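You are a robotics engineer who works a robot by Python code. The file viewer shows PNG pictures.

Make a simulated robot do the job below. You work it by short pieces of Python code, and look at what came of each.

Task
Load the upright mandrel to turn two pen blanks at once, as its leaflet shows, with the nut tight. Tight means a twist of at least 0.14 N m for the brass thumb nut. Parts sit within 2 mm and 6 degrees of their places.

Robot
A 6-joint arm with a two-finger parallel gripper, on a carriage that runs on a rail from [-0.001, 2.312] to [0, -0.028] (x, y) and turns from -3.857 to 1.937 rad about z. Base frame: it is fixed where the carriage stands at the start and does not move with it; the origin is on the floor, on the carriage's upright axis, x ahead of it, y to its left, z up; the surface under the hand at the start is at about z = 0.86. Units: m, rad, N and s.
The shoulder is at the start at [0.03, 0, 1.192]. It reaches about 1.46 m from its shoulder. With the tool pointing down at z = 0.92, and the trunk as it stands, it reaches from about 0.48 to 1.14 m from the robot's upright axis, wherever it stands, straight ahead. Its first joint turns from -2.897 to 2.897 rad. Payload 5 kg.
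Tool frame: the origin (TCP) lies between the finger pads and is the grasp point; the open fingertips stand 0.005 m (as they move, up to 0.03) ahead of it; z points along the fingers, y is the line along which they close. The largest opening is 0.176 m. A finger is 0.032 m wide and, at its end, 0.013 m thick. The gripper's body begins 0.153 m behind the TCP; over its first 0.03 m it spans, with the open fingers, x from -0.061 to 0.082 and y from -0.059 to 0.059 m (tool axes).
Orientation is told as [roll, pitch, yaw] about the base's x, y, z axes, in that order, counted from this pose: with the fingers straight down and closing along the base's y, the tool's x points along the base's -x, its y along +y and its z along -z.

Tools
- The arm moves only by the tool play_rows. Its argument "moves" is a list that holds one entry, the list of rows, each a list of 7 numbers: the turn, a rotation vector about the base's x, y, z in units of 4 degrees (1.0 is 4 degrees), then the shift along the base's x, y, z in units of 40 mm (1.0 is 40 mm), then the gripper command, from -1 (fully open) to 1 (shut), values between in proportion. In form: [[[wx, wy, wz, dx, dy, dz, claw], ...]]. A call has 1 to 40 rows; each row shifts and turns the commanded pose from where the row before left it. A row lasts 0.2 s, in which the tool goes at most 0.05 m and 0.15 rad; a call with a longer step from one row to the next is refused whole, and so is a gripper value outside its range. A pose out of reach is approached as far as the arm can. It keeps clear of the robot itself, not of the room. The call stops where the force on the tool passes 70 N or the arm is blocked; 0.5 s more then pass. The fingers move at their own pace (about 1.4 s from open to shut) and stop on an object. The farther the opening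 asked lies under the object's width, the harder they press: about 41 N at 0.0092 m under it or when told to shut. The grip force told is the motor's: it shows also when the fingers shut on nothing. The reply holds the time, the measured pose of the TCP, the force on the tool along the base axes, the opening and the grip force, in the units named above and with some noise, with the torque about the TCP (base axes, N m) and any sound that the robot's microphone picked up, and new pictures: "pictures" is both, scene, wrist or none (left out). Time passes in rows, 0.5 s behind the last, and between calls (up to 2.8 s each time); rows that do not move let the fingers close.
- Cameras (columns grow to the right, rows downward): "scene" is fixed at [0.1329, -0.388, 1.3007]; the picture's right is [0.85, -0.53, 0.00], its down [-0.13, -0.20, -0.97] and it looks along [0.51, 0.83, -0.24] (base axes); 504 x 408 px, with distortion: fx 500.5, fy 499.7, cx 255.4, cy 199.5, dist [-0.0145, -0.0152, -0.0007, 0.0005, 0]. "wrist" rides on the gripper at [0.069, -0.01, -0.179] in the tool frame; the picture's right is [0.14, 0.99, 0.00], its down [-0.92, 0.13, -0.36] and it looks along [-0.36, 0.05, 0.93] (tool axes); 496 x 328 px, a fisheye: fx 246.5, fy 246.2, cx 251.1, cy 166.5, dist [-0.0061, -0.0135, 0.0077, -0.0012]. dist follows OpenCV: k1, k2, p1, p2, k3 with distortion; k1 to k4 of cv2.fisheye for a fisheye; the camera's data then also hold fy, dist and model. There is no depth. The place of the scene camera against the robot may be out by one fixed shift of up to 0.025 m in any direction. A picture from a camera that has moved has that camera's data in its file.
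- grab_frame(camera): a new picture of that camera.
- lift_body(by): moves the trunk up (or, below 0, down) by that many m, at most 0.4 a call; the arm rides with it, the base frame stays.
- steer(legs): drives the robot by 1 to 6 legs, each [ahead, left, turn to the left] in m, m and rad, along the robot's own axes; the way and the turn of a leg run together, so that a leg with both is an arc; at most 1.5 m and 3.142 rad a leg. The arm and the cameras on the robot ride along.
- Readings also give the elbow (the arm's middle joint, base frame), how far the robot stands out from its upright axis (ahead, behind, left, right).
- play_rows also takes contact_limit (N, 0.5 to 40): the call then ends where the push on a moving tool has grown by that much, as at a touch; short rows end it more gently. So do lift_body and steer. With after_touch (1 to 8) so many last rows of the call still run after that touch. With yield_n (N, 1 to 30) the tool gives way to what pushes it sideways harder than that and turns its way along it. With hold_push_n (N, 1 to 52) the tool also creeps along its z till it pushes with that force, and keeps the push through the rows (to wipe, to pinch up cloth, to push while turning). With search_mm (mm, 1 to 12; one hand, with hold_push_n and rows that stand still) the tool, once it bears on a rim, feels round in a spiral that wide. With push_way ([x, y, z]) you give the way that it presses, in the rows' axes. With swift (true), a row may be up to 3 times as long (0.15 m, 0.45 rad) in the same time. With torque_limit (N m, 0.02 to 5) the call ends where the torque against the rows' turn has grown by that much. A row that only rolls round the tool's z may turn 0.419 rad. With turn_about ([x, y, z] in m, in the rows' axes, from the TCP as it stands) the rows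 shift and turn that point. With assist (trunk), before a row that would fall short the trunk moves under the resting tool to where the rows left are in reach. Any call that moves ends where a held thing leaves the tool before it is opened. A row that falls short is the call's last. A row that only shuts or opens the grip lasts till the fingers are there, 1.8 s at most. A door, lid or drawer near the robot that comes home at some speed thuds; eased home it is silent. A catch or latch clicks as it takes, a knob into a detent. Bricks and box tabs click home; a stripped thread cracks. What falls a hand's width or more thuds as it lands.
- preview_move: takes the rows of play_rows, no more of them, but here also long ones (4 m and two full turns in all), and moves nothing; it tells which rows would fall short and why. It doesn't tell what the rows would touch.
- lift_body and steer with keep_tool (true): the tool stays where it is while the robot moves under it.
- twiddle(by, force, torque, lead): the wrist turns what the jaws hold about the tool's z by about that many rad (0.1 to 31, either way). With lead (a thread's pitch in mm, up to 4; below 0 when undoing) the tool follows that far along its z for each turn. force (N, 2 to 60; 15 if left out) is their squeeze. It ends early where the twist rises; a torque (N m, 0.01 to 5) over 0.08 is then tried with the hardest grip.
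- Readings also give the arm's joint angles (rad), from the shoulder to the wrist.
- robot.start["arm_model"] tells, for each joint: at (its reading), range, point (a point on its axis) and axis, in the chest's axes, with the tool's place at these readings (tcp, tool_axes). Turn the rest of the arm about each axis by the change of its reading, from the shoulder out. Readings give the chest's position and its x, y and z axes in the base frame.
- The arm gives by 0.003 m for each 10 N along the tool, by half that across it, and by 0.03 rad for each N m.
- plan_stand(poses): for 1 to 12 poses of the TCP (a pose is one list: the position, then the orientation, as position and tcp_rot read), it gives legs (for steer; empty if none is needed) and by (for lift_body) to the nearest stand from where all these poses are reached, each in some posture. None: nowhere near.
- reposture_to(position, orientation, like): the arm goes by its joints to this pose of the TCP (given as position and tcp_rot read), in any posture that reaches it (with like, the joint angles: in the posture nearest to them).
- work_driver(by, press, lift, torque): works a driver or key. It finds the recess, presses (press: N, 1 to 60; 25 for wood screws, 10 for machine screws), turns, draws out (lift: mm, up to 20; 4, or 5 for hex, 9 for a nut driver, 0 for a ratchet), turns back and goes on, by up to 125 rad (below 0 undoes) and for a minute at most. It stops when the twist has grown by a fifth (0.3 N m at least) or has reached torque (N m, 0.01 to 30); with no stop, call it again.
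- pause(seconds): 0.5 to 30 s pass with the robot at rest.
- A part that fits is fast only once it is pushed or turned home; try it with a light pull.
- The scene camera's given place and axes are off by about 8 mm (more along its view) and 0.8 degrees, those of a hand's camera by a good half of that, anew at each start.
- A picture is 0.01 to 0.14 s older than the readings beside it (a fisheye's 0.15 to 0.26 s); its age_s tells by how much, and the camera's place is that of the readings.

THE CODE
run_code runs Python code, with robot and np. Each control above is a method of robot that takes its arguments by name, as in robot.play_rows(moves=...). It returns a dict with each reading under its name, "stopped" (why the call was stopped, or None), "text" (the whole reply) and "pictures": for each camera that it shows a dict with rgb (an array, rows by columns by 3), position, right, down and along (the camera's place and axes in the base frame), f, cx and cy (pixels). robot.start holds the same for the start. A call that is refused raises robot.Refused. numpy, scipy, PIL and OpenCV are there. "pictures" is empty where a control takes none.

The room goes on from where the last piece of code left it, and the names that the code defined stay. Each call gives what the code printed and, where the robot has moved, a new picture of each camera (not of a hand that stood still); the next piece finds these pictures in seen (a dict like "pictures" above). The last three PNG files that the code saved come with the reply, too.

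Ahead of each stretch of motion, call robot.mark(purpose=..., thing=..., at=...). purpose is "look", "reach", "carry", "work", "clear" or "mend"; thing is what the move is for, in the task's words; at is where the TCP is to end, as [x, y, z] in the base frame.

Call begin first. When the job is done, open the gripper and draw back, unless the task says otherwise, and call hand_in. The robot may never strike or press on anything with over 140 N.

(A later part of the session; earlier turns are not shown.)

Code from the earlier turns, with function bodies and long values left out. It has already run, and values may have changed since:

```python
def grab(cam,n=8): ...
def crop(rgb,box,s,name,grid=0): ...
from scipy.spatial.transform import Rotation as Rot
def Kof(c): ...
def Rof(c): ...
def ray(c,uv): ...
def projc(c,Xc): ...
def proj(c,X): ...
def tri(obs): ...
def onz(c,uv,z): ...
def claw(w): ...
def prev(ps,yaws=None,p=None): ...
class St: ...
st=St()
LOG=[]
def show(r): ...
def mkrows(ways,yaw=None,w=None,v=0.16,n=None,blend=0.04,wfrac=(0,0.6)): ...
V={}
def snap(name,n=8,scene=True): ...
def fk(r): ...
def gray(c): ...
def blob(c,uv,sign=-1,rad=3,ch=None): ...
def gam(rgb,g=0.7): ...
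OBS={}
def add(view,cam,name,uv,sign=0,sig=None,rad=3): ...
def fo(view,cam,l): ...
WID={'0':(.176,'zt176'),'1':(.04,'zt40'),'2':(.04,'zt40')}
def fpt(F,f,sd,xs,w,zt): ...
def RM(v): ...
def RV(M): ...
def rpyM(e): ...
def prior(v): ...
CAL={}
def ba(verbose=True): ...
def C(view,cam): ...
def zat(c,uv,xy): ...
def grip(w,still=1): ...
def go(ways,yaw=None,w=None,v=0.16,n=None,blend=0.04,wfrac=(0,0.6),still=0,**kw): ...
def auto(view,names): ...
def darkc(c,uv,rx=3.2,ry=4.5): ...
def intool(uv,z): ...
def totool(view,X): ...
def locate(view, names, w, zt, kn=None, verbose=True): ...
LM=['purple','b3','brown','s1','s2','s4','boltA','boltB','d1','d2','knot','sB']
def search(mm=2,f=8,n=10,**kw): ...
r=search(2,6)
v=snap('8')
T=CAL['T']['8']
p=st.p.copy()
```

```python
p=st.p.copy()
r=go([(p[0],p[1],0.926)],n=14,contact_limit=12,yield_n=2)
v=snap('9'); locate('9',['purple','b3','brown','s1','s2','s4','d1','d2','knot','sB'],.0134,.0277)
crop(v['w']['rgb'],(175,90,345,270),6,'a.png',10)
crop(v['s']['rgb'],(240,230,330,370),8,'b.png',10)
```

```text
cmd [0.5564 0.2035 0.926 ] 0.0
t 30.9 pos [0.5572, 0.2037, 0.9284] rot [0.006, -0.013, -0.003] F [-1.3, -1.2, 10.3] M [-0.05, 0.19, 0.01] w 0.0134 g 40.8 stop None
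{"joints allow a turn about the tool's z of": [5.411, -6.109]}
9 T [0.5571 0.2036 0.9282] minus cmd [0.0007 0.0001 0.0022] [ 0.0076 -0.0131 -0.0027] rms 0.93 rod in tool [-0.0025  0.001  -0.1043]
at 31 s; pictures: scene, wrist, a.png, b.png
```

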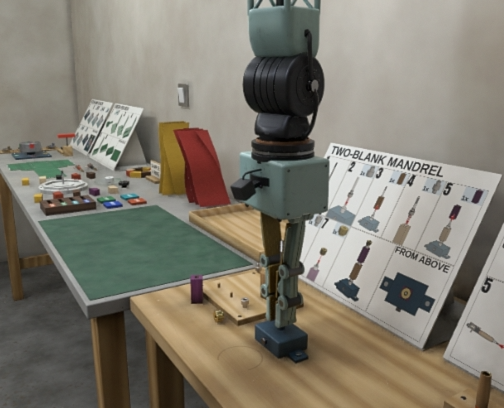

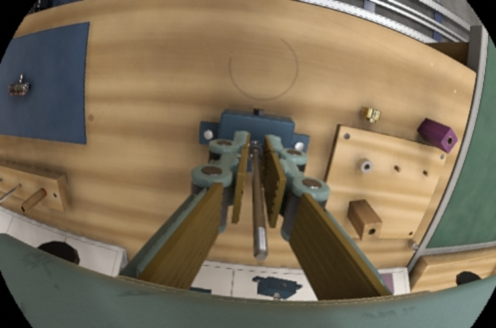

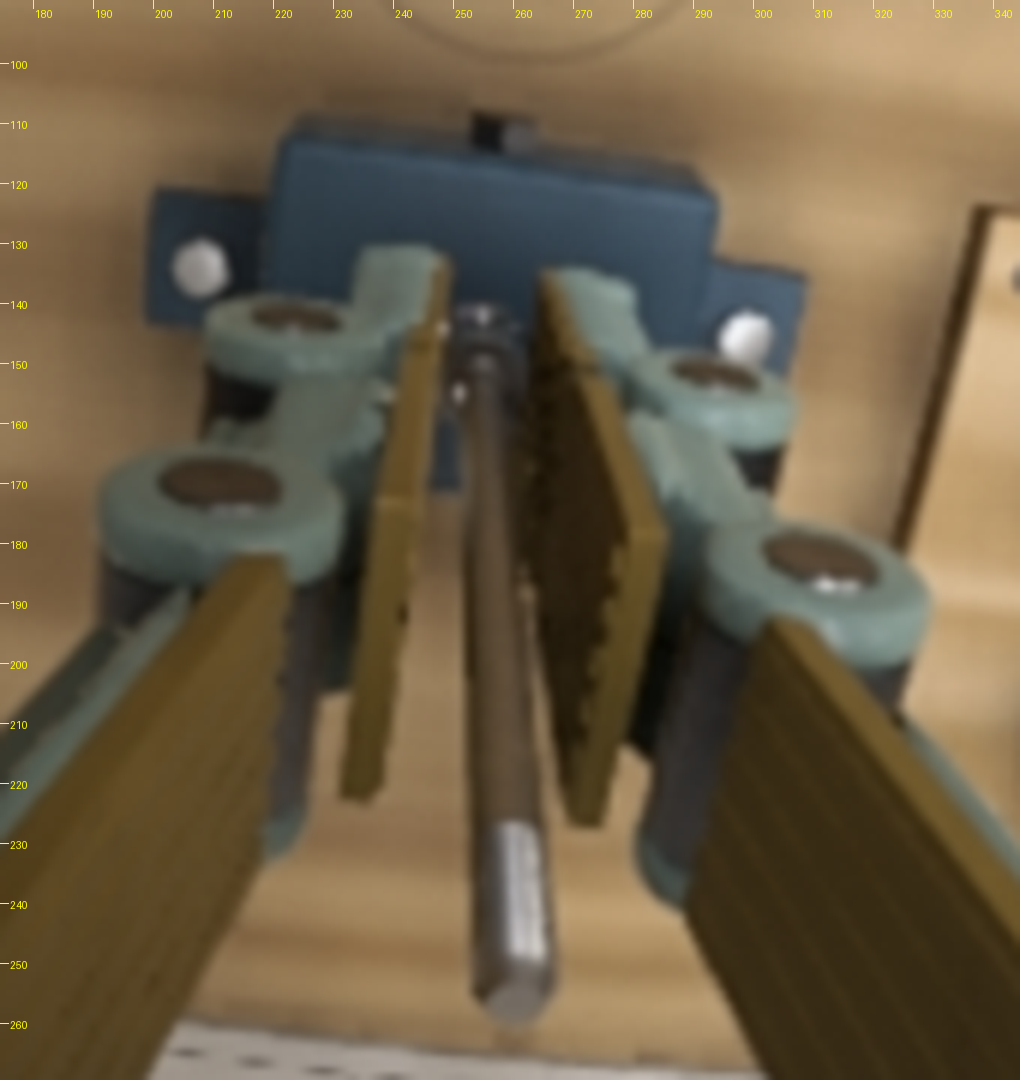

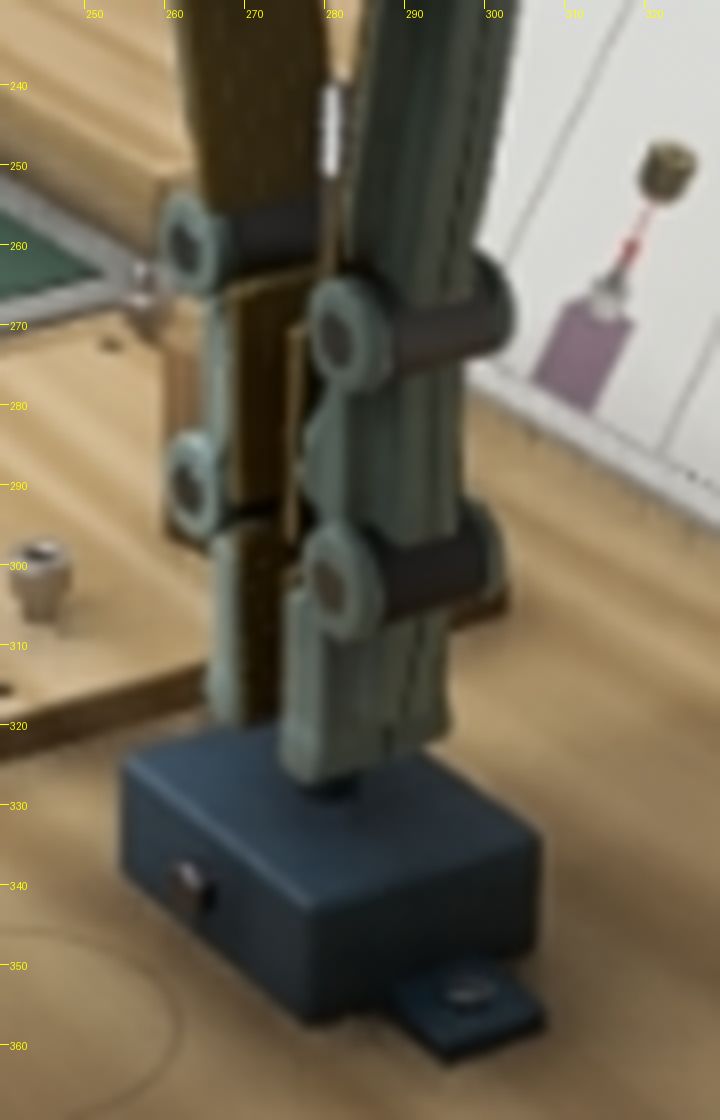

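```python
print([l[2]['joint angles'] for l in LOG[2:]])
def absorb(view,w,ztn):
    v=V[view]; OBS[(view,'w')]={**OBS.get((view,'w'),{}),**{n:(u,.2) for n,u in v['ob'].items()}}
    WID[view]=(w,ztn); fo(view,'s',[(f,sd,1,u,.3) for (f,sd),u in v['kn']])
for k in ['7','8','9']: absorb(k,.0134,'zt13')
add('8','w','rod',(255.7,177.8)); add('8','w','collar',(253,129.4),sig=.25); add('9','w','rod',(260,256.2)); add('7','w','collar',(252.9,120.4),sig=.25)
add('9','w','boltA',(207.8,134.2),sig=.3);add('9','w','boltB',(298.8,146),sig=.4)
ba()
crop(V['9']['w']['rgb'],(330,95,470,260),7,'a.png',10)
crop(gam(V['9']['w']['rgb'],.9),(355,100,387,130),30,'b.png',5)
sc=np.mean([V[k]['s']['rgb'] for k in '56789'],0)
crop(sc,(205,303,233,328),36,'c.png',5)
```

```text
[[-0.567, 0.867, 0.0, 2.342, 0.007, -0.063, 0.56], [-0.565, 0.892, 0.0, 2.344, 0.005, -0.091, 0.562], [-0.565, 0.892, 0.0, 2.344, 0.005, -0.093, 0.562], [-0.367, 0.579, 0.0, 2.281, -0.005, 0.281, 0.372], [-0.368, 0.585, 0.0, 2.281, -0.005, 0.278, 0.375], [-0.368, 0.588, 0.0, 2.279, -0.003, 0.276, 0.374], [-0.367, 0.688, 0.0, 2.311, 0.023, 0.122, 0.349], [-0.368, 0.705, 0.0, 2.311, 0.012, 0.105, 0.358], [-0.368, 0.822, 0.0, 2.299, 0.101, 0.005, 0.269]]
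cost 116.3853092446797 349
he [-0.0039 -0.0025  0.0012 -0.0028 -0.0071 -0.0015] [0.0003 0.0002 0.0011 0.0012 0.0014 0.0011]
sc [ 0.0178  0.0096 -0.0227 -0.0133  0.0014  0.0026] [0.0013 0.0013 0.0021 0.0019 0.0018 0.0018]
{'a': np.float64(0.0155), 'e': np.float64(0.0005), 'L1': np.float64(0.0415), 'L3': np.float64(0.0906), 'e3': np.float64(0.0026), 'kx': np.float64(0.0168), 'ky': np.float64(0.0179), 'k1': np.float64(0.0443), 'kx2': np.float64(0.0168), 'ky2': np.float64(0.019), 'k2': np.float64(0.0943), 'zt176': np.float64(0.0049), 'zt40': np.float64(0.0294), 'zt25': np.float64(0.0289), 'zt13': np.float64(0.0279)}
0 [0.775  0.0795 1.2609] minus cmd [ 0.0002  0.0003 -0.0008] [ 0.0004  0.     -0.0002]
1 [0.5513 0.2046 1.12  ] minus cmd [-0.0017 -0.0004 -0.    ] [-0.0023 -0.0012 -0.0028]
2 [0.4732 0.2866 0.9923] minus cmd [-0.0008 -0.0004  0.0023] [-0.0031 -0.0047 -0.0029]
3 [0.4817 0.2876 0.9031] minus cmd [0.0002 0.0006 0.0001] [-0.0028  0.004  -0.0007]
4 [0.4807 0.2854 0.8889] minus cmd [-0.0006  0.0001  0.0005] [-0.0019  0.0022 -0.0018]
5 [0.5585 0.202  1.0674] minus cmd [-0.001  -0.002   0.0004] [-0.0007 -0.0002 -0.0015]
7 [0.5586 0.2042 1.063 ] minus cmd [-0.0012 -0.0016  0.    ] [-0.0005  0.0012 -0.0021]
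8 [0.5566 0.2034 1.0035] minus cmd [ 0.0002 -0.0001  0.0007] [ 0.0096 -0.0165 -0.003 ]
9 [0.5573 0.2038 0.9282] minus cmd [0.0009 0.0003 0.0022] [ 0.0068 -0.0134 -0.0031]
b1 [0.4809 0.2868 0.8744] [0.0005 0.0004 0.0014]
purple [0.5108 0.4129 0.9068] [0.0004 0.0005 0.0012]
b3 [0.563  0.324  0.8857] [0.0004 0.0004 0.0012]
brown [0.6212 0.3372 0.9192] [0.0004 0.0004 0.0012]
b2 [0.6806 0.468  0.8807] [0.0009 0.0013 0.0017]
rod [0.558  0.2036 1.0319] [0.0004 0.0003 0.0012]
collar [0.5577 0.2035 0.8986] [0.0004 0.0003 0.0013]
s1 [0.5387 0.2989 0.8704] [0.0004 0.0003 0.0012]
s2 [0.6579 0.4477 0.8723] [0.0006 0.0008 0.0014]
s3 [0.6579 0.2987 0.8705] [0.0006 0.0004 0.0012]
s4 [0.5377 0.4478 0.871 ] [0.0005 0.0007 0.0014]
boltA [0.5582 0.1574 0.8634] [0.0005 0.0004 0.0014]
boltB [0.5579 0.2505 0.8662] [0.0005 0.0004 0.0016]
d2 [0.4497 0.4526 0.859 ] [0.0004 0.0008 0.0014]
sB [ 0.6585 -0.0556  0.8814] [0.0006 0.0006 0.0013]
knot [0.5547 0.0083 0.8571] [0.0005 0.0006 0.0014]
d1 [0.4295 0.4004 0.8595] [0.0004 0.0006 0.0015]
('8', 'w', 'rod', array([0.523 , 1.0007]))
('9', 'w', 'boltA', array([ 0.9453, -0.6076]))
('0', 'w', ('d', -1, 1), array([0.474 , 1.4053]))
('0', 'w', ('d', -1, -1), array([1.1719, 0.5975]))
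('0', 'w', ('m', -1, 1), array([-0.5766,  1.0582]))
('0', 'w', ('d', 1, -1), array([-1.1644,  0.3967]))
('0', 'w', ('m', 1, 1), array([0.0432, 0.8034]))
('1', 'w', ('m', 1, -1), array([-0.7726, -0.0897]))
('2', 's', ('K1', -1, 1), array([ 0.1597, -1.2908]))
('2', 's', ('K2', -1, 1), array([ 0.0674, -0.8079]))
('2', 's', ('K1', 1, 1), array([ 0.4301, -0.7819]))
('3', 'w', ('tip', 1, 1), array([ 0.7001, -0.417 ]))
('3', 's', ('tip', 1, 1), array([-1.0868, -0.3203]))
at 31 s; pictures: a.png, b.png, c.png
```

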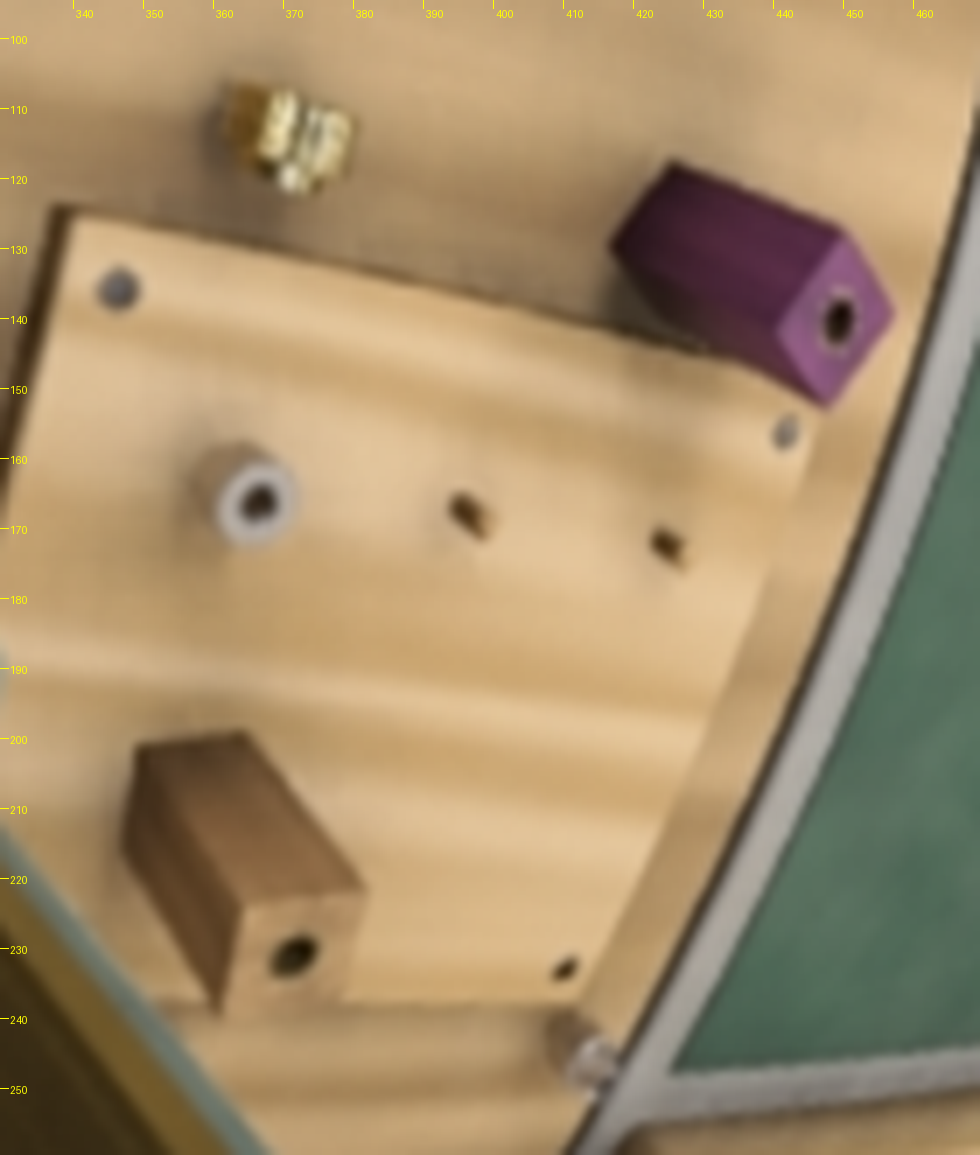

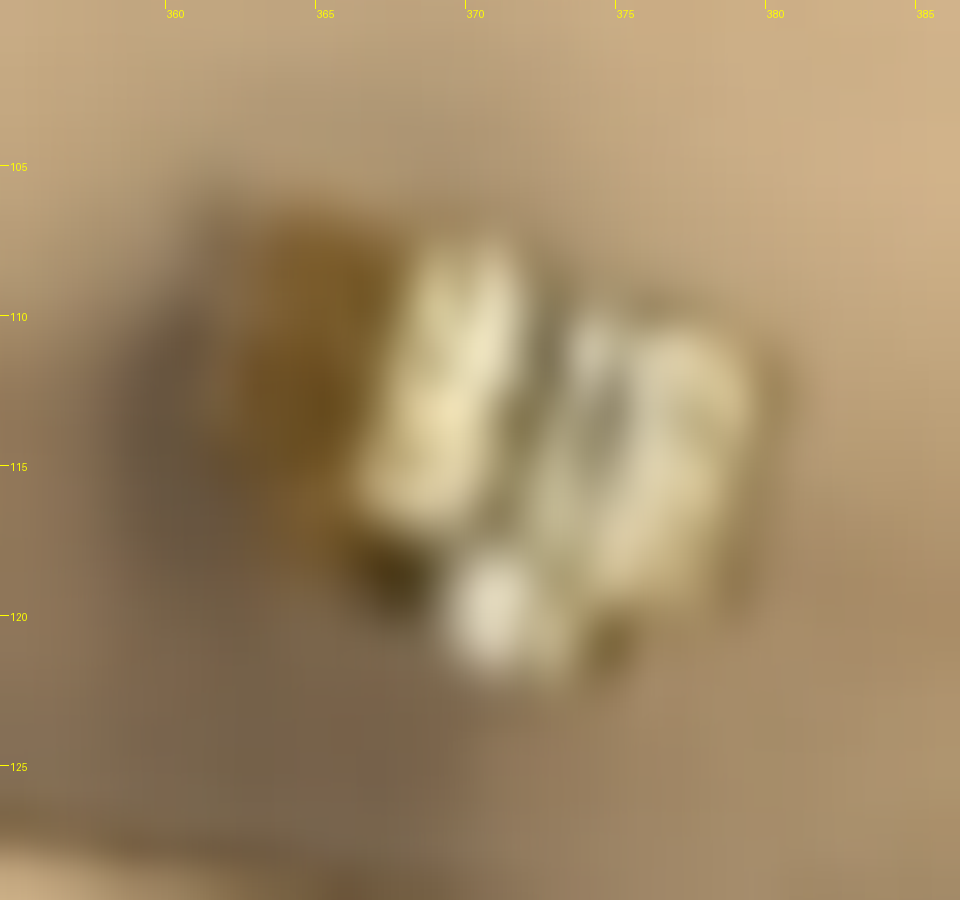

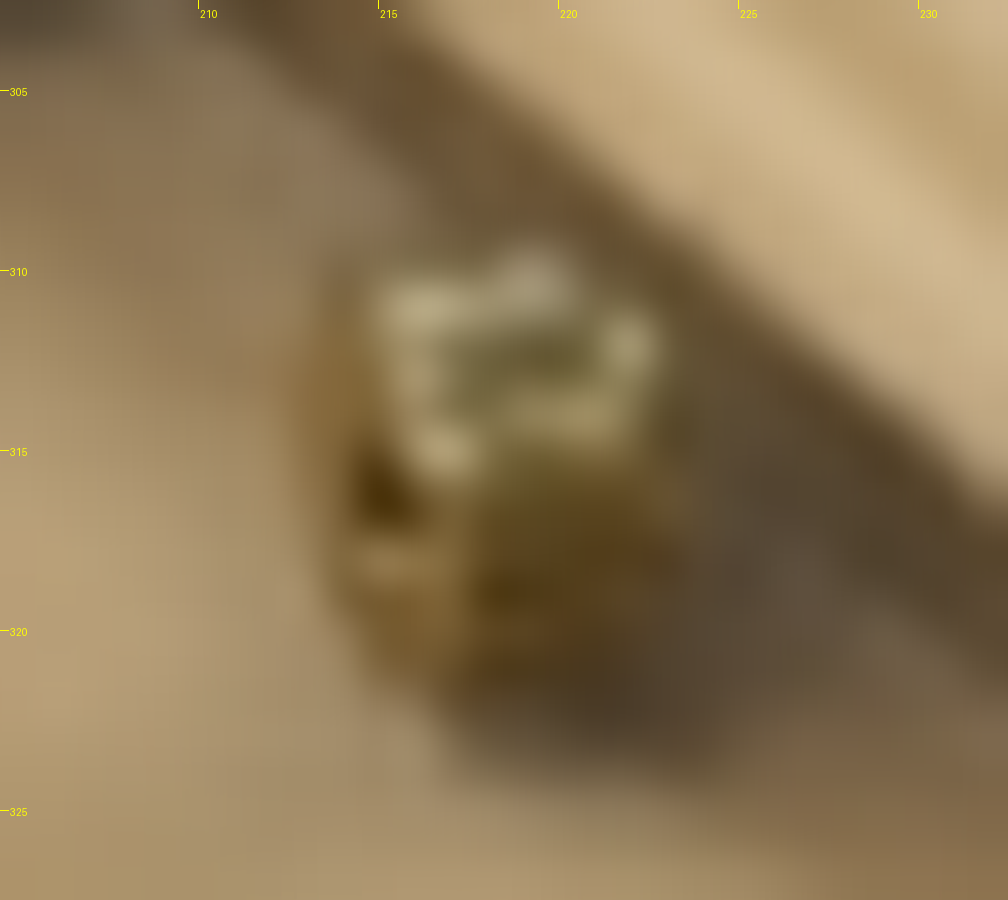

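```python
X=CAL['X']
def sq(view,name,uvs,z=None):
    c=C(view,'w'); z=X[name][2] if z is None else z
    P=np.array([onz(c,u,z) for u in uvs])
    for a,b in zip(P[:-1],P[1:]):
        d=b-a; print(view,name,'len',np.linalg.norm(d).round(4),'ang',(np.degrees(np.arctan2(d[1],d[0]))%90).round(1))
sq('9','brown',[(361,239.7),(364.3,223.7),(382.2,221.3)])
sq('9','brown',[(346.5,216),(349,201),(364.7,199)],.8695)
sq('3','brown',[(269.8,261.5),(287.8,260.5)],.8695)
sq('3','brown',[(271.7,292.2),(293.3,291.3)])
sq('9','purple',[(450.3,127),(457.5,139.3),(447.7,153.2),(440.3,141.5),(450.3,127)])
sq('3','purple',[(384.7,196),(369.5,212.2),(381,223.5)])
sq('3','purple',[(364.3,175),(351.7,189.7)],.858)
sq('9','collar',[(222,112.5),(294,122)],.8885)
```

```text
9 brown len 0.0213 ang 12.4
9 brown len 0.0217 ang 10.5
9 brown len 0.0214 ang 10.5
9 brown len 0.0211 ang 12.6
3 brown len 0.0211 ang 10.2
3 brown len 0.022 ang 7.9
9 purple len 0.0218 ang 61.4
9 purple len 0.0212 ang 61.2
9 purple len 0.0215 ang 61.2
9 purple len 0.0211 ang 61.9
3 purple len 0.0205 ang 60.7
3 purple len 0.0219 ang 58.1
3 purple len 0.0211 ang 62.6
9 collar len 0.0654 ang 0.3
at 31 s; pictures: none, as the robot has not moved
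```

```python
def YP(yaw=0,pitch=0,roll=0): return Rot.from_euler('xyz',[roll,pitch,yaw],degrees=True)
st.R=Rot.from_rotvec([.009,-.017,-.002])
def mkrows(ways,R=None,w=None,v=0.16,n=None,blend=0.04,wfrac=(0,0.6),rfrac=(0,1),p0=None,Rs=None):
    P=[st.p if p0 is None else np.array(p0)]+[np.array(q,float) for q in ways]; Rs=st.R if Rs is None else Rs
    pts=[P[0]]
    for i in range(1,len(P)-1):
        a,b,c=P[i-1],P[i],P[i+1]; bl=blend if np.isscalar(blend) else blend[i-1]
        la,lc=np.linalg.norm(b-a),np.linalg.norm(c-b); d=min(bl,la*.5,lc*.5)
        A=b+(a-b)/la*d; Cc=b+(c-b)/lc*d
        for t in np.linspace(0,1,12): pts.append((1-t)**2*A+2*t*(1-t)*b+t*t*Cc)
    pts.append(P[-1]); pts=np.array(pts)
    s=np.r_[0,np.cumsum(np.linalg.norm(np.diff(pts,axis=0),axis=1))]; L=s[-1]
    R=Rs if R is None else R; dr=np.degrees((R*Rs.inv()).as_rotvec())
    if n is None: n=int(max(3,np.ceil(1.5*L/(v*.2)),np.ceil(1.5*np.linalg.norm(dr)/8./(rfrac[1]-rfrac[0]))))
    n=min(n,38)
    sm=lambda u:3*u**2-2*u**3
    u=np.linspace(0,1,n+1); f=sm(u); fr=sm(np.clip((u-rfrac[0])/(rfrac[1]-rfrac[0]),0,1))
    Q=np.array([np.interp(f*L,s,pts[:,k]) for k in range(3)]).T
    c1=st.c if w is None else claw(w); rows=[]
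    for i in range(n):
        g=np.clip((u[i+1]-wfrac[0])/(wfrac[1]-wfrac[0]),0,1)
        rows.append([*map(float,dr*(fr[i+1]-fr[i])/4),*map(float,(Q[i+1]-Q[i])/.04),float(st.c+(c1-st.c)*g)])
    return rows,P[-1],R,c1
def go(ways,R=None,w=None,v=0.16,n=None,blend=0.04,wfrac=(0,0.6),rfrac=(0,1),still=0,**kw):
    rows,p,R,c=mkrows(ways,R,w,v,n,blend,wfrac,rfrac)
    rows+= [[0,0,0,0,0,0,c]]*still
    t=robot.preview_move(moves=[rows])['text']
    if not t.startswith('every'): print('NOT MOVED',t); raise RuntimeError(t)
    r=robot.play_rows(moves=[rows],**kw); st.r=r
    if r['stopped']:
        A=np.array(rows); Q=np.vstack([st.p,st.p+np.cumsum(A[:,3:6],0)*.04]); Y=np.vstack([np.zeros(3),np.cumsum(A[:,:3],0)*4])
        u=np.linspace(0,len(A),4000); it=lambda Q,u:np.array([np.interp(u,np.arange(len(Q)),Q[:,k]) for k in range(3)]).T
        QQ=it(Q,u); i=np.argmin(np.linalg.norm(QQ-np.array(r['position']),axis=1)); p=QQ[i]; R=Rot.from_rotvec(np.radians(it(Y,u[i])))*st.R
    st.p=p; st.R=R; st.yaw=R.as_euler('xyz',degrees=True)[2]; st.c=c
    LOG.append((st.p.copy(),st.yaw,r)); print('cmd',st.p,R.as_euler('xyz'),r['joint angles']); show(r); return r
robot.mark(purpose='clear',thing='bottom bushing',at=[0.6,0.204,0.965])
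grip(0.036,still=0)
robot.mark(purpose='reach',thing='brown pen blank',at=[0.621,0.337,0.922])
go([(.558,.2035,.94),(.61,.2035,.975),(.6212,.3372,.985),(.6212,.3372,.958)],R=YP(10.7),blend=[.01,.02,.03],still=1)
v=snap('10'); c=C('10','w'); print({n:proj(c,X[n]).round() for n in X})
crop(v['w']['rgb'],(100,30,420,280),4,'a.png',10)
crop(v['s']['rgb'],(230,190,330,350),7,'b.png',10)
```

```text
t 32.1 pos [0.5572, 0.2037, 0.9284] rot [0.005, -0.013, -0.004] F [0.4, 0.1, 0.0] M [0.0, -0.03, -0.01] w 0.0355 g 0.1 stop None
{'mean force': [-0.42, 0.04, 0.25], "joints allow a turn about the tool's z of": [4.538, -4.887]}
cmd [0.6212 0.3372 0.958 ] [0.     0.     0.1868] [-0.52, 0.827, 0.0, 2.028, -0.014, 0.295, 0.351]
t 34.7 pos [0.622, 0.3375, 0.9573] rot [-0.006, 0.009, 0.184] F [0.8, 0.3, 0.1] M [-0.05, 0.0, 0.0] w 0.0355 g 0.1 stop None
{"joints allow a turn about the tool's z of": [2.618, -3.316]}
{'b1': array([251.,  -1.]), 'purple': array([364.,  66.]), 'b3': array([261.,  80.]), 'brown': array([255., 146.]), 'b2': array([337., 213.]), 'rod': array([55., 27.]), 'collar': array([147.,  44.]), 's1': array([245.,  51.]), 's2': array([329., 190.]), 's3': array([212., 153.]), 's4': array([368., 100.]), 'boltA': array([126.,  41.]), 'boltB': array([197.,  56.]), 'd2': array([389.,  37.]), 'sB': array([ 8., 92.]), 'knot': array([51., 29.]), 'd1': array([358.,   3.])}
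at 35 s; pictures: scene, wrist, a.png, b.png
```

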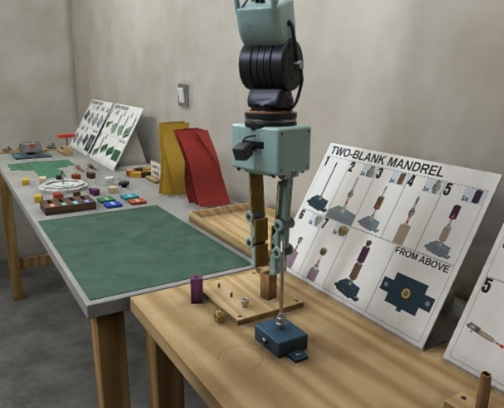

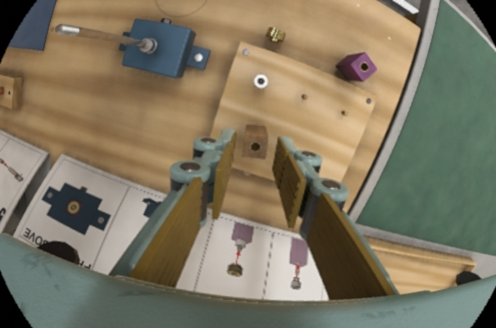

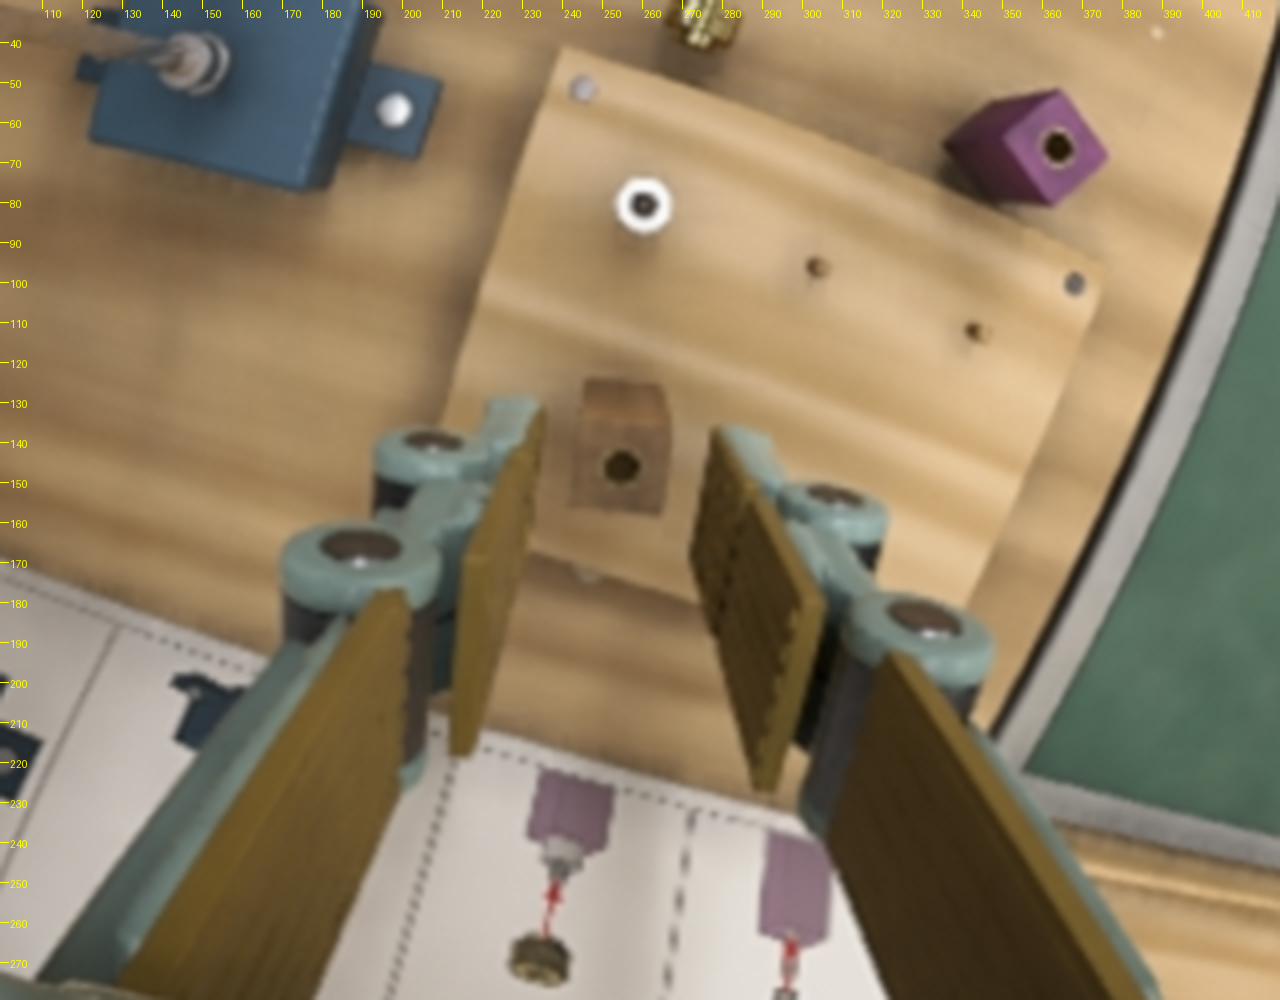

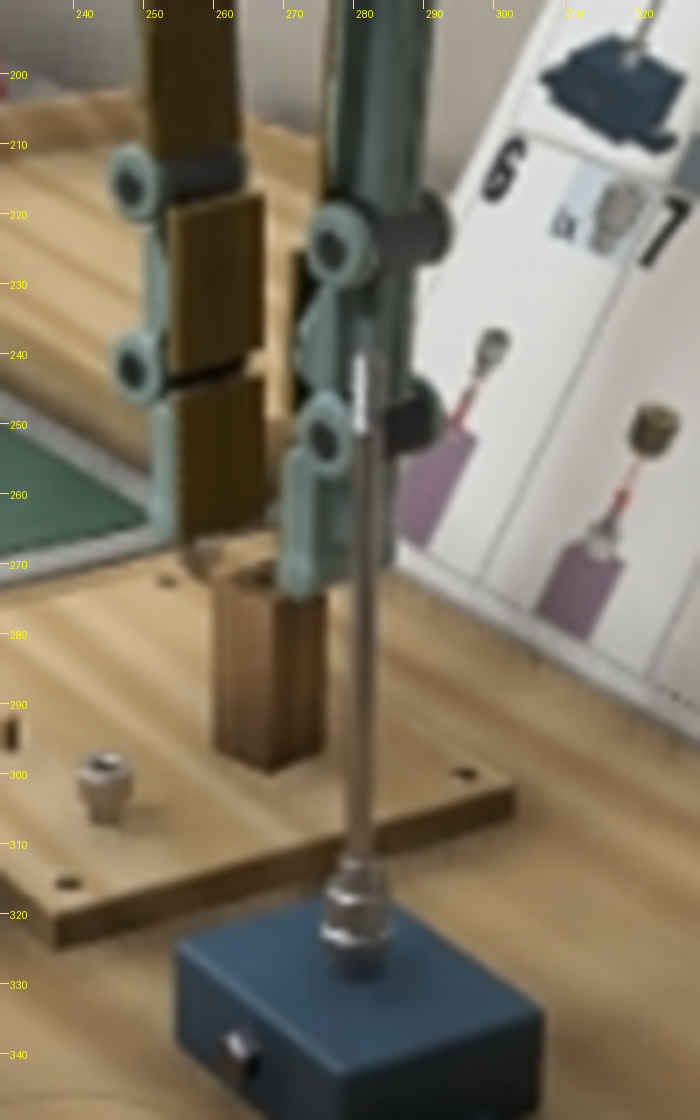

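```python
T=locate('10',['purple','b3','brown','s1','s4','boltB','d2'],.0355,.0293)
print('brown in tool',totool('10',X['brown']), intool(blob(V['10']['w'],(254.8,146),-1,5),totool('10',X['brown'])[2]))
sq('10','brown',[(241.7,156),(264.3,158.7),(267.3,136.5)])
im=crop(V['10']['w']['rgb'],(205,215,325,300),10,'a.png'); im.rotate(180).save('a.png')
crop(V['10']['w']['rgb'],(255,15,295,55),24,'b.png',5)
im=crop(V['10']['w']['rgb'],(35,175,115,240),12,'c.png'); im.rotate(180).save('c.png')
```

```text
rej s1
rej boltB
10 T [0.6217 0.3374 0.9569] minus cmd [ 0.0005  0.0002 -0.0011] [-0.0063  0.0079  0.1836] rms 1.72 rod in tool [ 0.0877 -0.1203 -0.0736]
brown in tool [0.0003 0.0002 0.0377] [0.0007 0.0005 0.0377]
10 brown len 0.0212 ang 11.4
10 brown len 0.0215 ang 12.3
at 35 s; pictures: a.png, b.png, c.png
```

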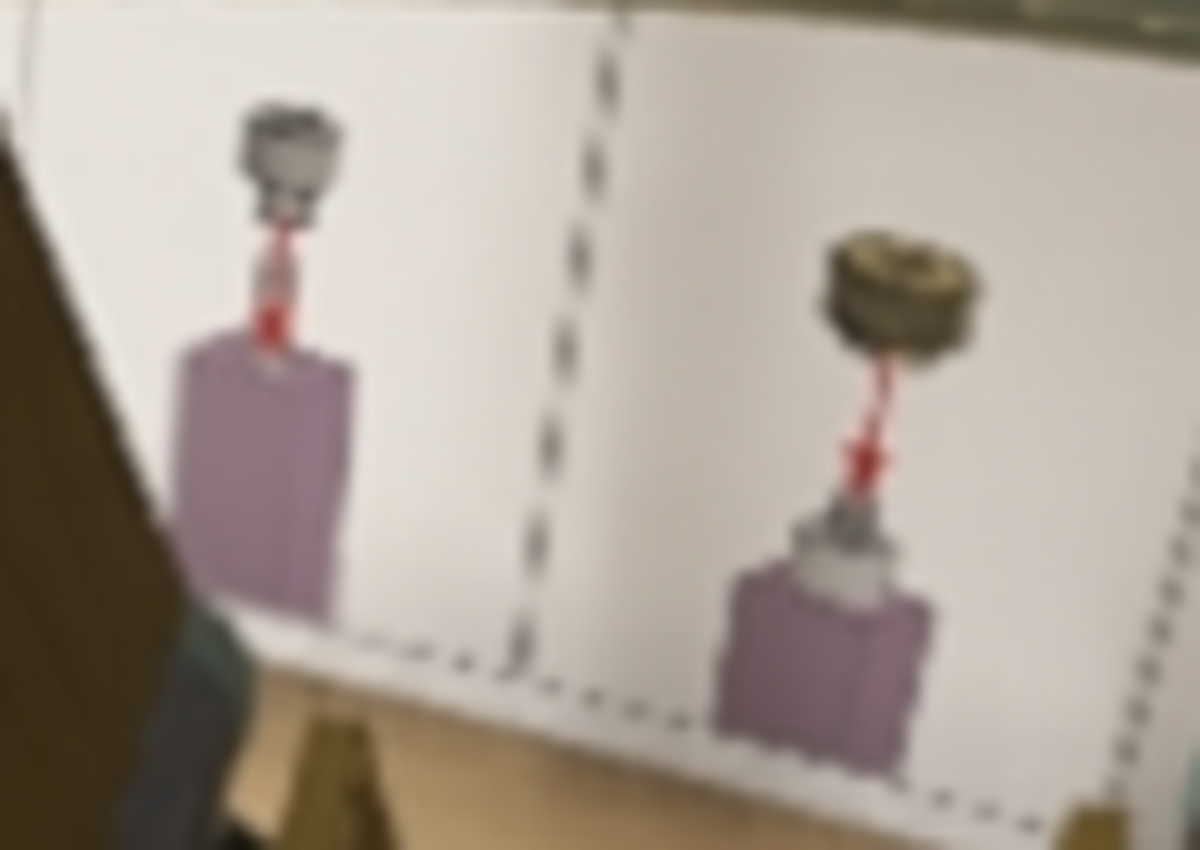

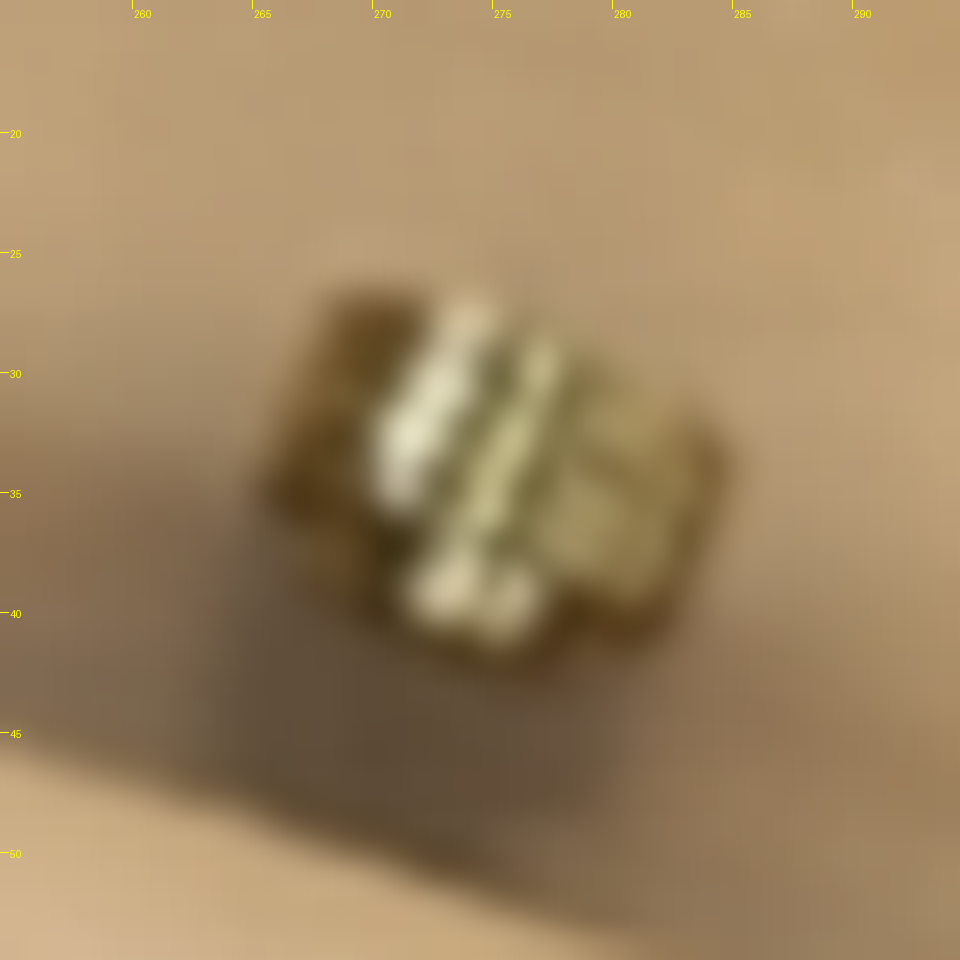

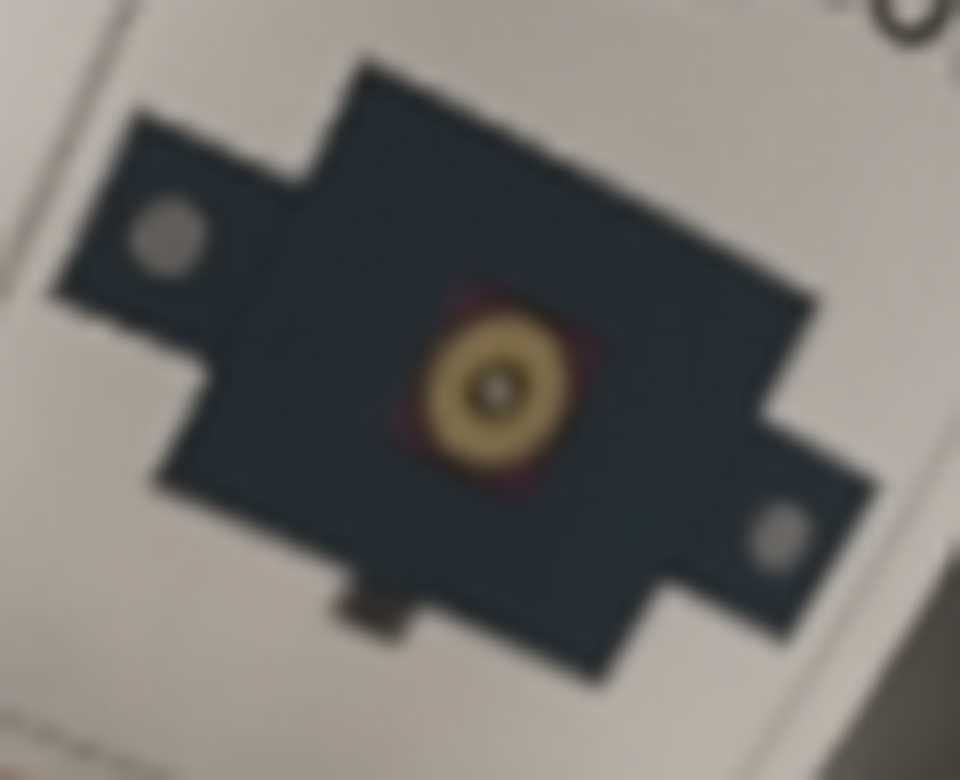

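```python
st.R=Rot.from_euler('xyz',[-.0055,.008,st.R.as_euler('xyz')[2]-.002])
go([(.6206,.3373,.923)],R=YP(11.2),v=0.06)
grip(0)
v=snap('11',scene=False)
crop(v['w']['rgb'],(215,115,295,195),10,'a.png',5)
```

```text
cmd [0.6206 0.3373 0.923 ] [0.     0.     0.1955] [-0.517, 0.876, 0.0, 2.032, 0.019, 0.23, 0.295]
t 36.2 pos [0.6209, 0.338, 0.9222] rot [0.003, -0.002, 0.202] F [0.0, -0.8, -0.2] M [0.0, -0.01, 0.02] w 0.0355 g 0.0 stop None
{"joints allow a turn about the tool's z of": [2.618, -3.316]}
t 37.1 pos [0.6209, 0.3382, 0.9223] rot [0.003, -0.002, 0.202] F [-0.2, 0.0, -0.8] M [0.02, -0.01, 0.0] w 0.0219 g 40.5 stop None
{'mean force': [0.03, 0.11, 0.0], "joints allow a turn about the tool's z of": [2.618, -3.316]}
at 37 s; pictures: scene, wrist, a.png
```

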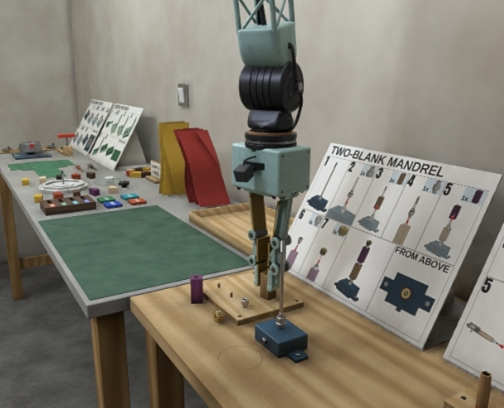

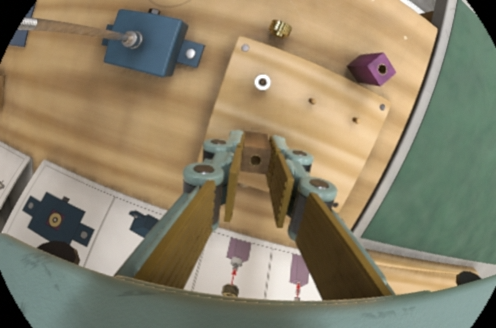

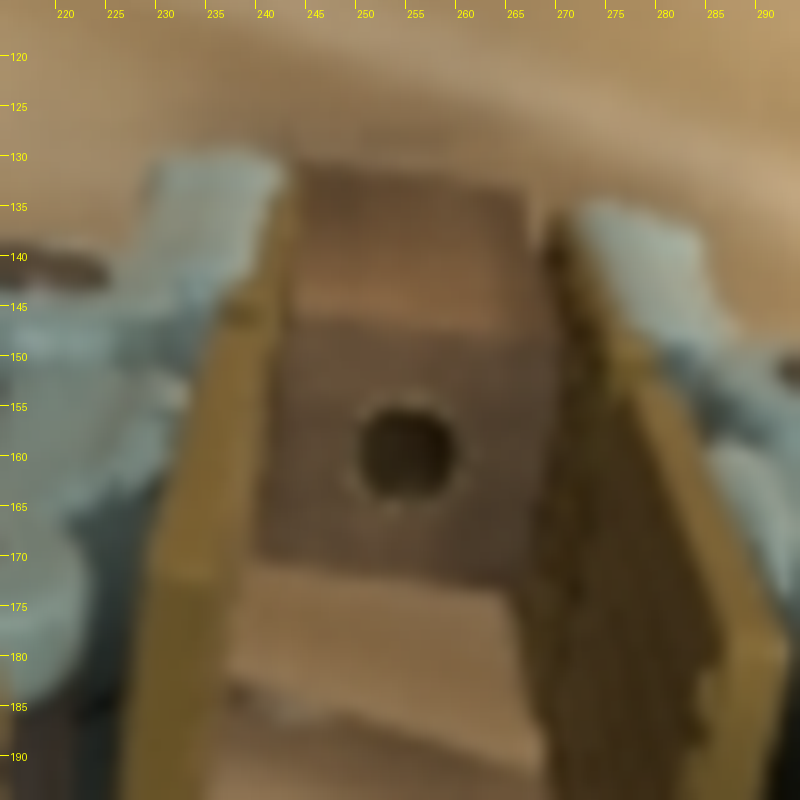

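```python
print('hole in tool',intool((255.2,159.8),.0032),'bottom edge mid',intool((255.5,131.8),.053))
robot.mark(purpose='carry',thing='brown pen blank',at=[0.558,0.2035,0.96])
go([(.6206,.3373,0.99),(.59,.27,1.112),(.5585,.2035,1.112),(.5585,.2035,1.09)],R=YP(0),blend=[.03,.04,.02],rfrac=(.3,.9),still=2)
v=snap('12'); LM=['purple','b3','s1','s2','s3','s4','boltA','boltB','d1','d2','knot','sB']
T=locate('12',LM,.0219,.0287)
crop(v['w']['rgb'],(215,105,295,185),10,'a.png',5)
crop(v['s']['rgb'],(255,190,315,265),12,'b.png',5)
```

```text
hole in tool [0.0001 0.     0.0032] bottom edge mid [ 0.0107 -0.0004  0.053 ]
cmd [0.5585 0.2035 1.09  ] [0. 0. 0.] [-0.365, 0.541, 0.0, 2.274, 0.005, 0.326, 0.356]
t 40.4 pos [0.5587, 0.2021, 1.0908] rot [0.002, -0.001, 0.003] F [0.3, 0.4, -0.5] M [0.05, 0.01, -0.03] w 0.0219 g 40.4 stop None
{'mean force': [-0.18, 0.32, -0.24], "joints allow a turn about the tool's z of": [2.618, -3.316]}
rej s3
12 T [0.5592 0.2025 1.0914] minus cmd [ 0.0007 -0.001   0.0014] [ 0.0027 -0.0007  0.0035] rms 0.61 rod in tool [0.0013 0.001  0.0595]
at 40 s; pictures: scene, wrist, a.png, b.png
```

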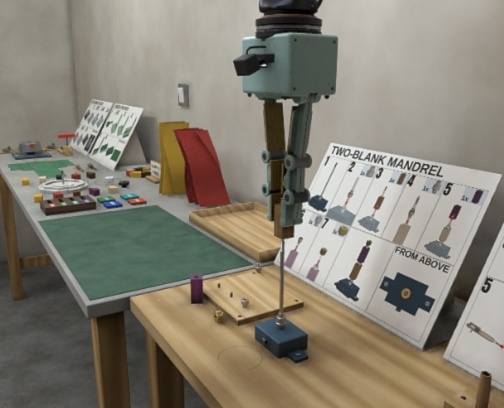

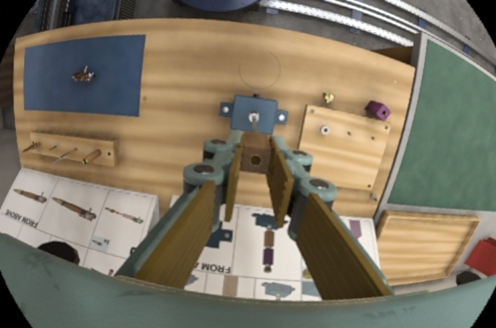

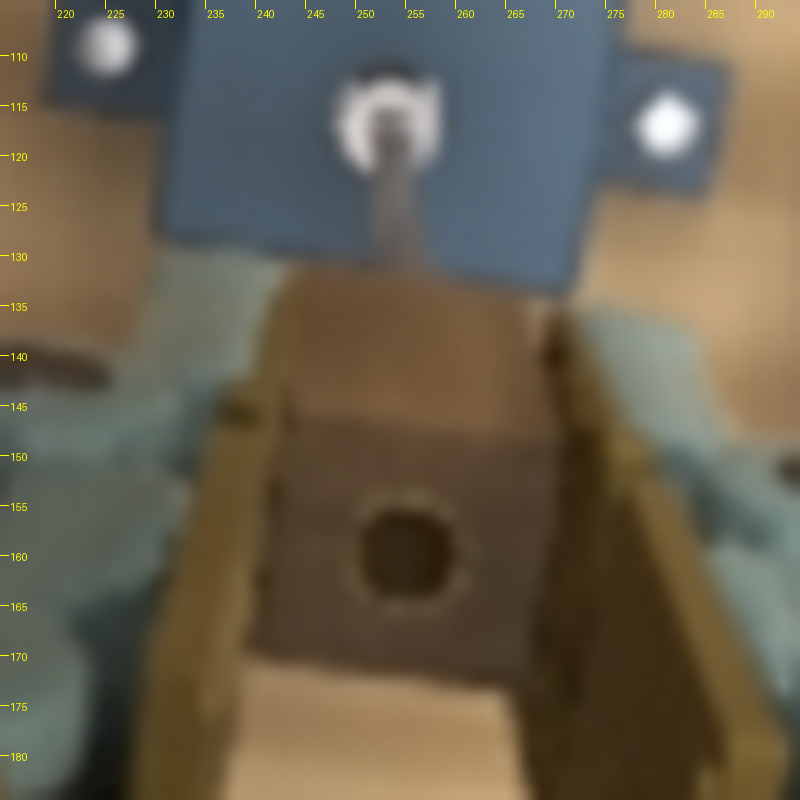

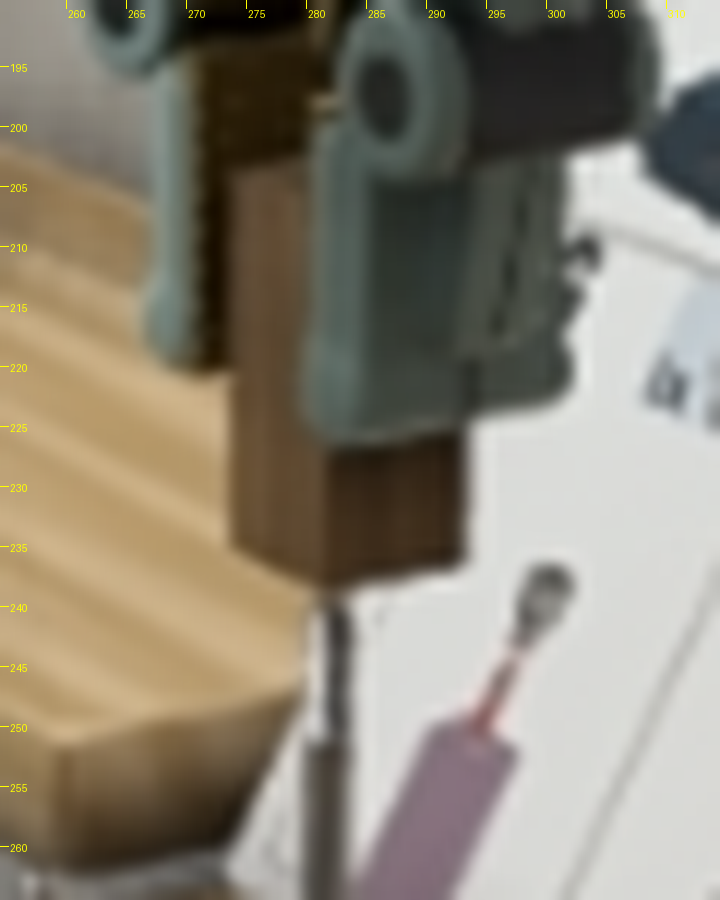

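```python
r=go([(.5567,.2047,1.088),(.5567,.2047,1.055)],n=10,blend=0.001,contact_limit=5)
v=snap('13'); T=locate('13',[n for n in LM if n!='s3'],.0219,.0287)
crop(v['s']['rgb'],(255,200,315,285),10,'b.png',5)
```

```text
cmd [0.5567 0.2047 1.055 ] [0. 0. 0.] [-0.368, 0.604, 0.0, 2.288, 0.01, 0.25, 0.354]
t 42.9 pos [0.5585, 0.203, 1.0527] rot [0.004, -0.001, 0.003] F [0.5, 0.0, 0.2] M [0.02, 0.08, 0.01] w 0.0219 g 40.7 stop None
{"joints allow a turn about the tool's z of": [2.618, -3.316]}
13 T [0.5577 0.2042 1.0534] minus cmd [ 0.001  -0.0005 -0.0016] [0.0044 0.0014 0.0044] rms 0.6 rod in tool [-0.0003 -0.0007  0.0215]
at 43 s; pictures: scene, wrist, b.png
```

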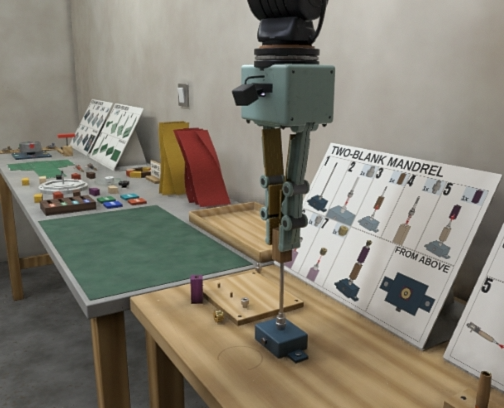

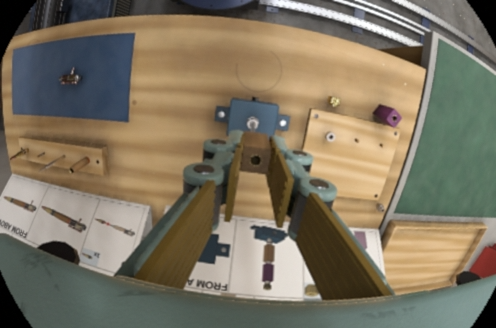

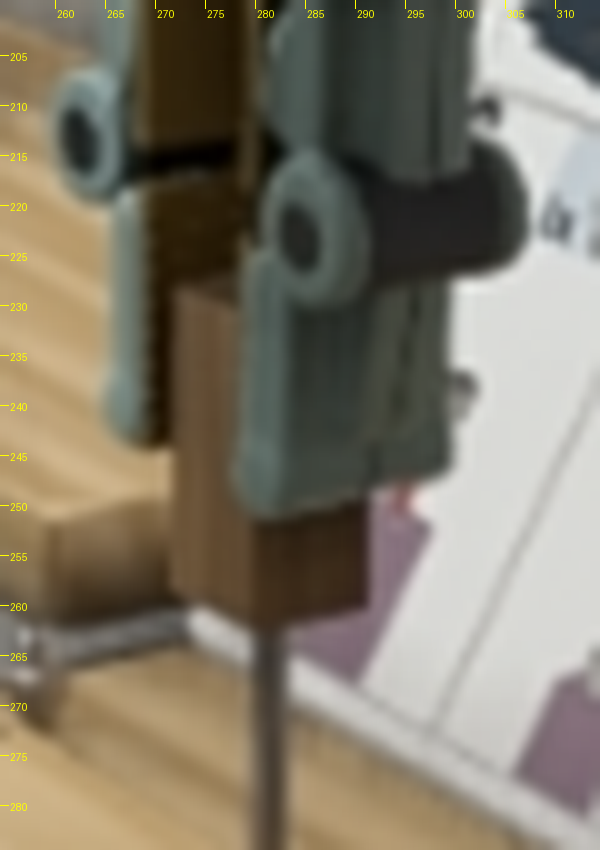

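```python
st.R=Rot.from_euler('xyz',[.003,0,.003])
r=go([(.5567,.2043,0.957)],R=YP(0),n=14,contact_limit=12,yield_n=2)
v=snap('14'); T=locate('14',['purple','b3','s1','s2','s4','d1','d2','knot','sB'],.0219,.0287)
crop(v['s']['rgb'],(250,265,315,345),12,'b.png',5)
```

```text
cmd [0.5567 0.2043 0.9593] [0.0001 0.     0.0001] [-0.368, 0.768, 0.0, 2.295, 0.023, 0.075, 0.34]
t 47.6 pos [0.5575, 0.203, 0.9593] rot [0.002, -0.003, 0.003] F [-0.2, -0.2, -1.2] M [0.0, 0.0, 0.01] w 0.0219 g 41.1 stop stopped in row 14: the force on the tool changed by as much as was asked; the commanded pose now lies on the row's line, as far along as the tool got
{"joints allow a turn about the tool's z of": [2.793, -3.491], 'stopped in row 14': "the force on the tool changed by as much as was asked; the commanded pose now lies on the row's line, as far along as the tool got"}
14 T [0.5577 0.204  0.9594] minus cmd [ 0.001  -0.0004  0.0001] [ 0.003  -0.0027  0.0039] rms 0.53 rod in tool [-0.0004 -0.0001 -0.0725]
at 48 s; pictures: scene, wrist, b.png
```

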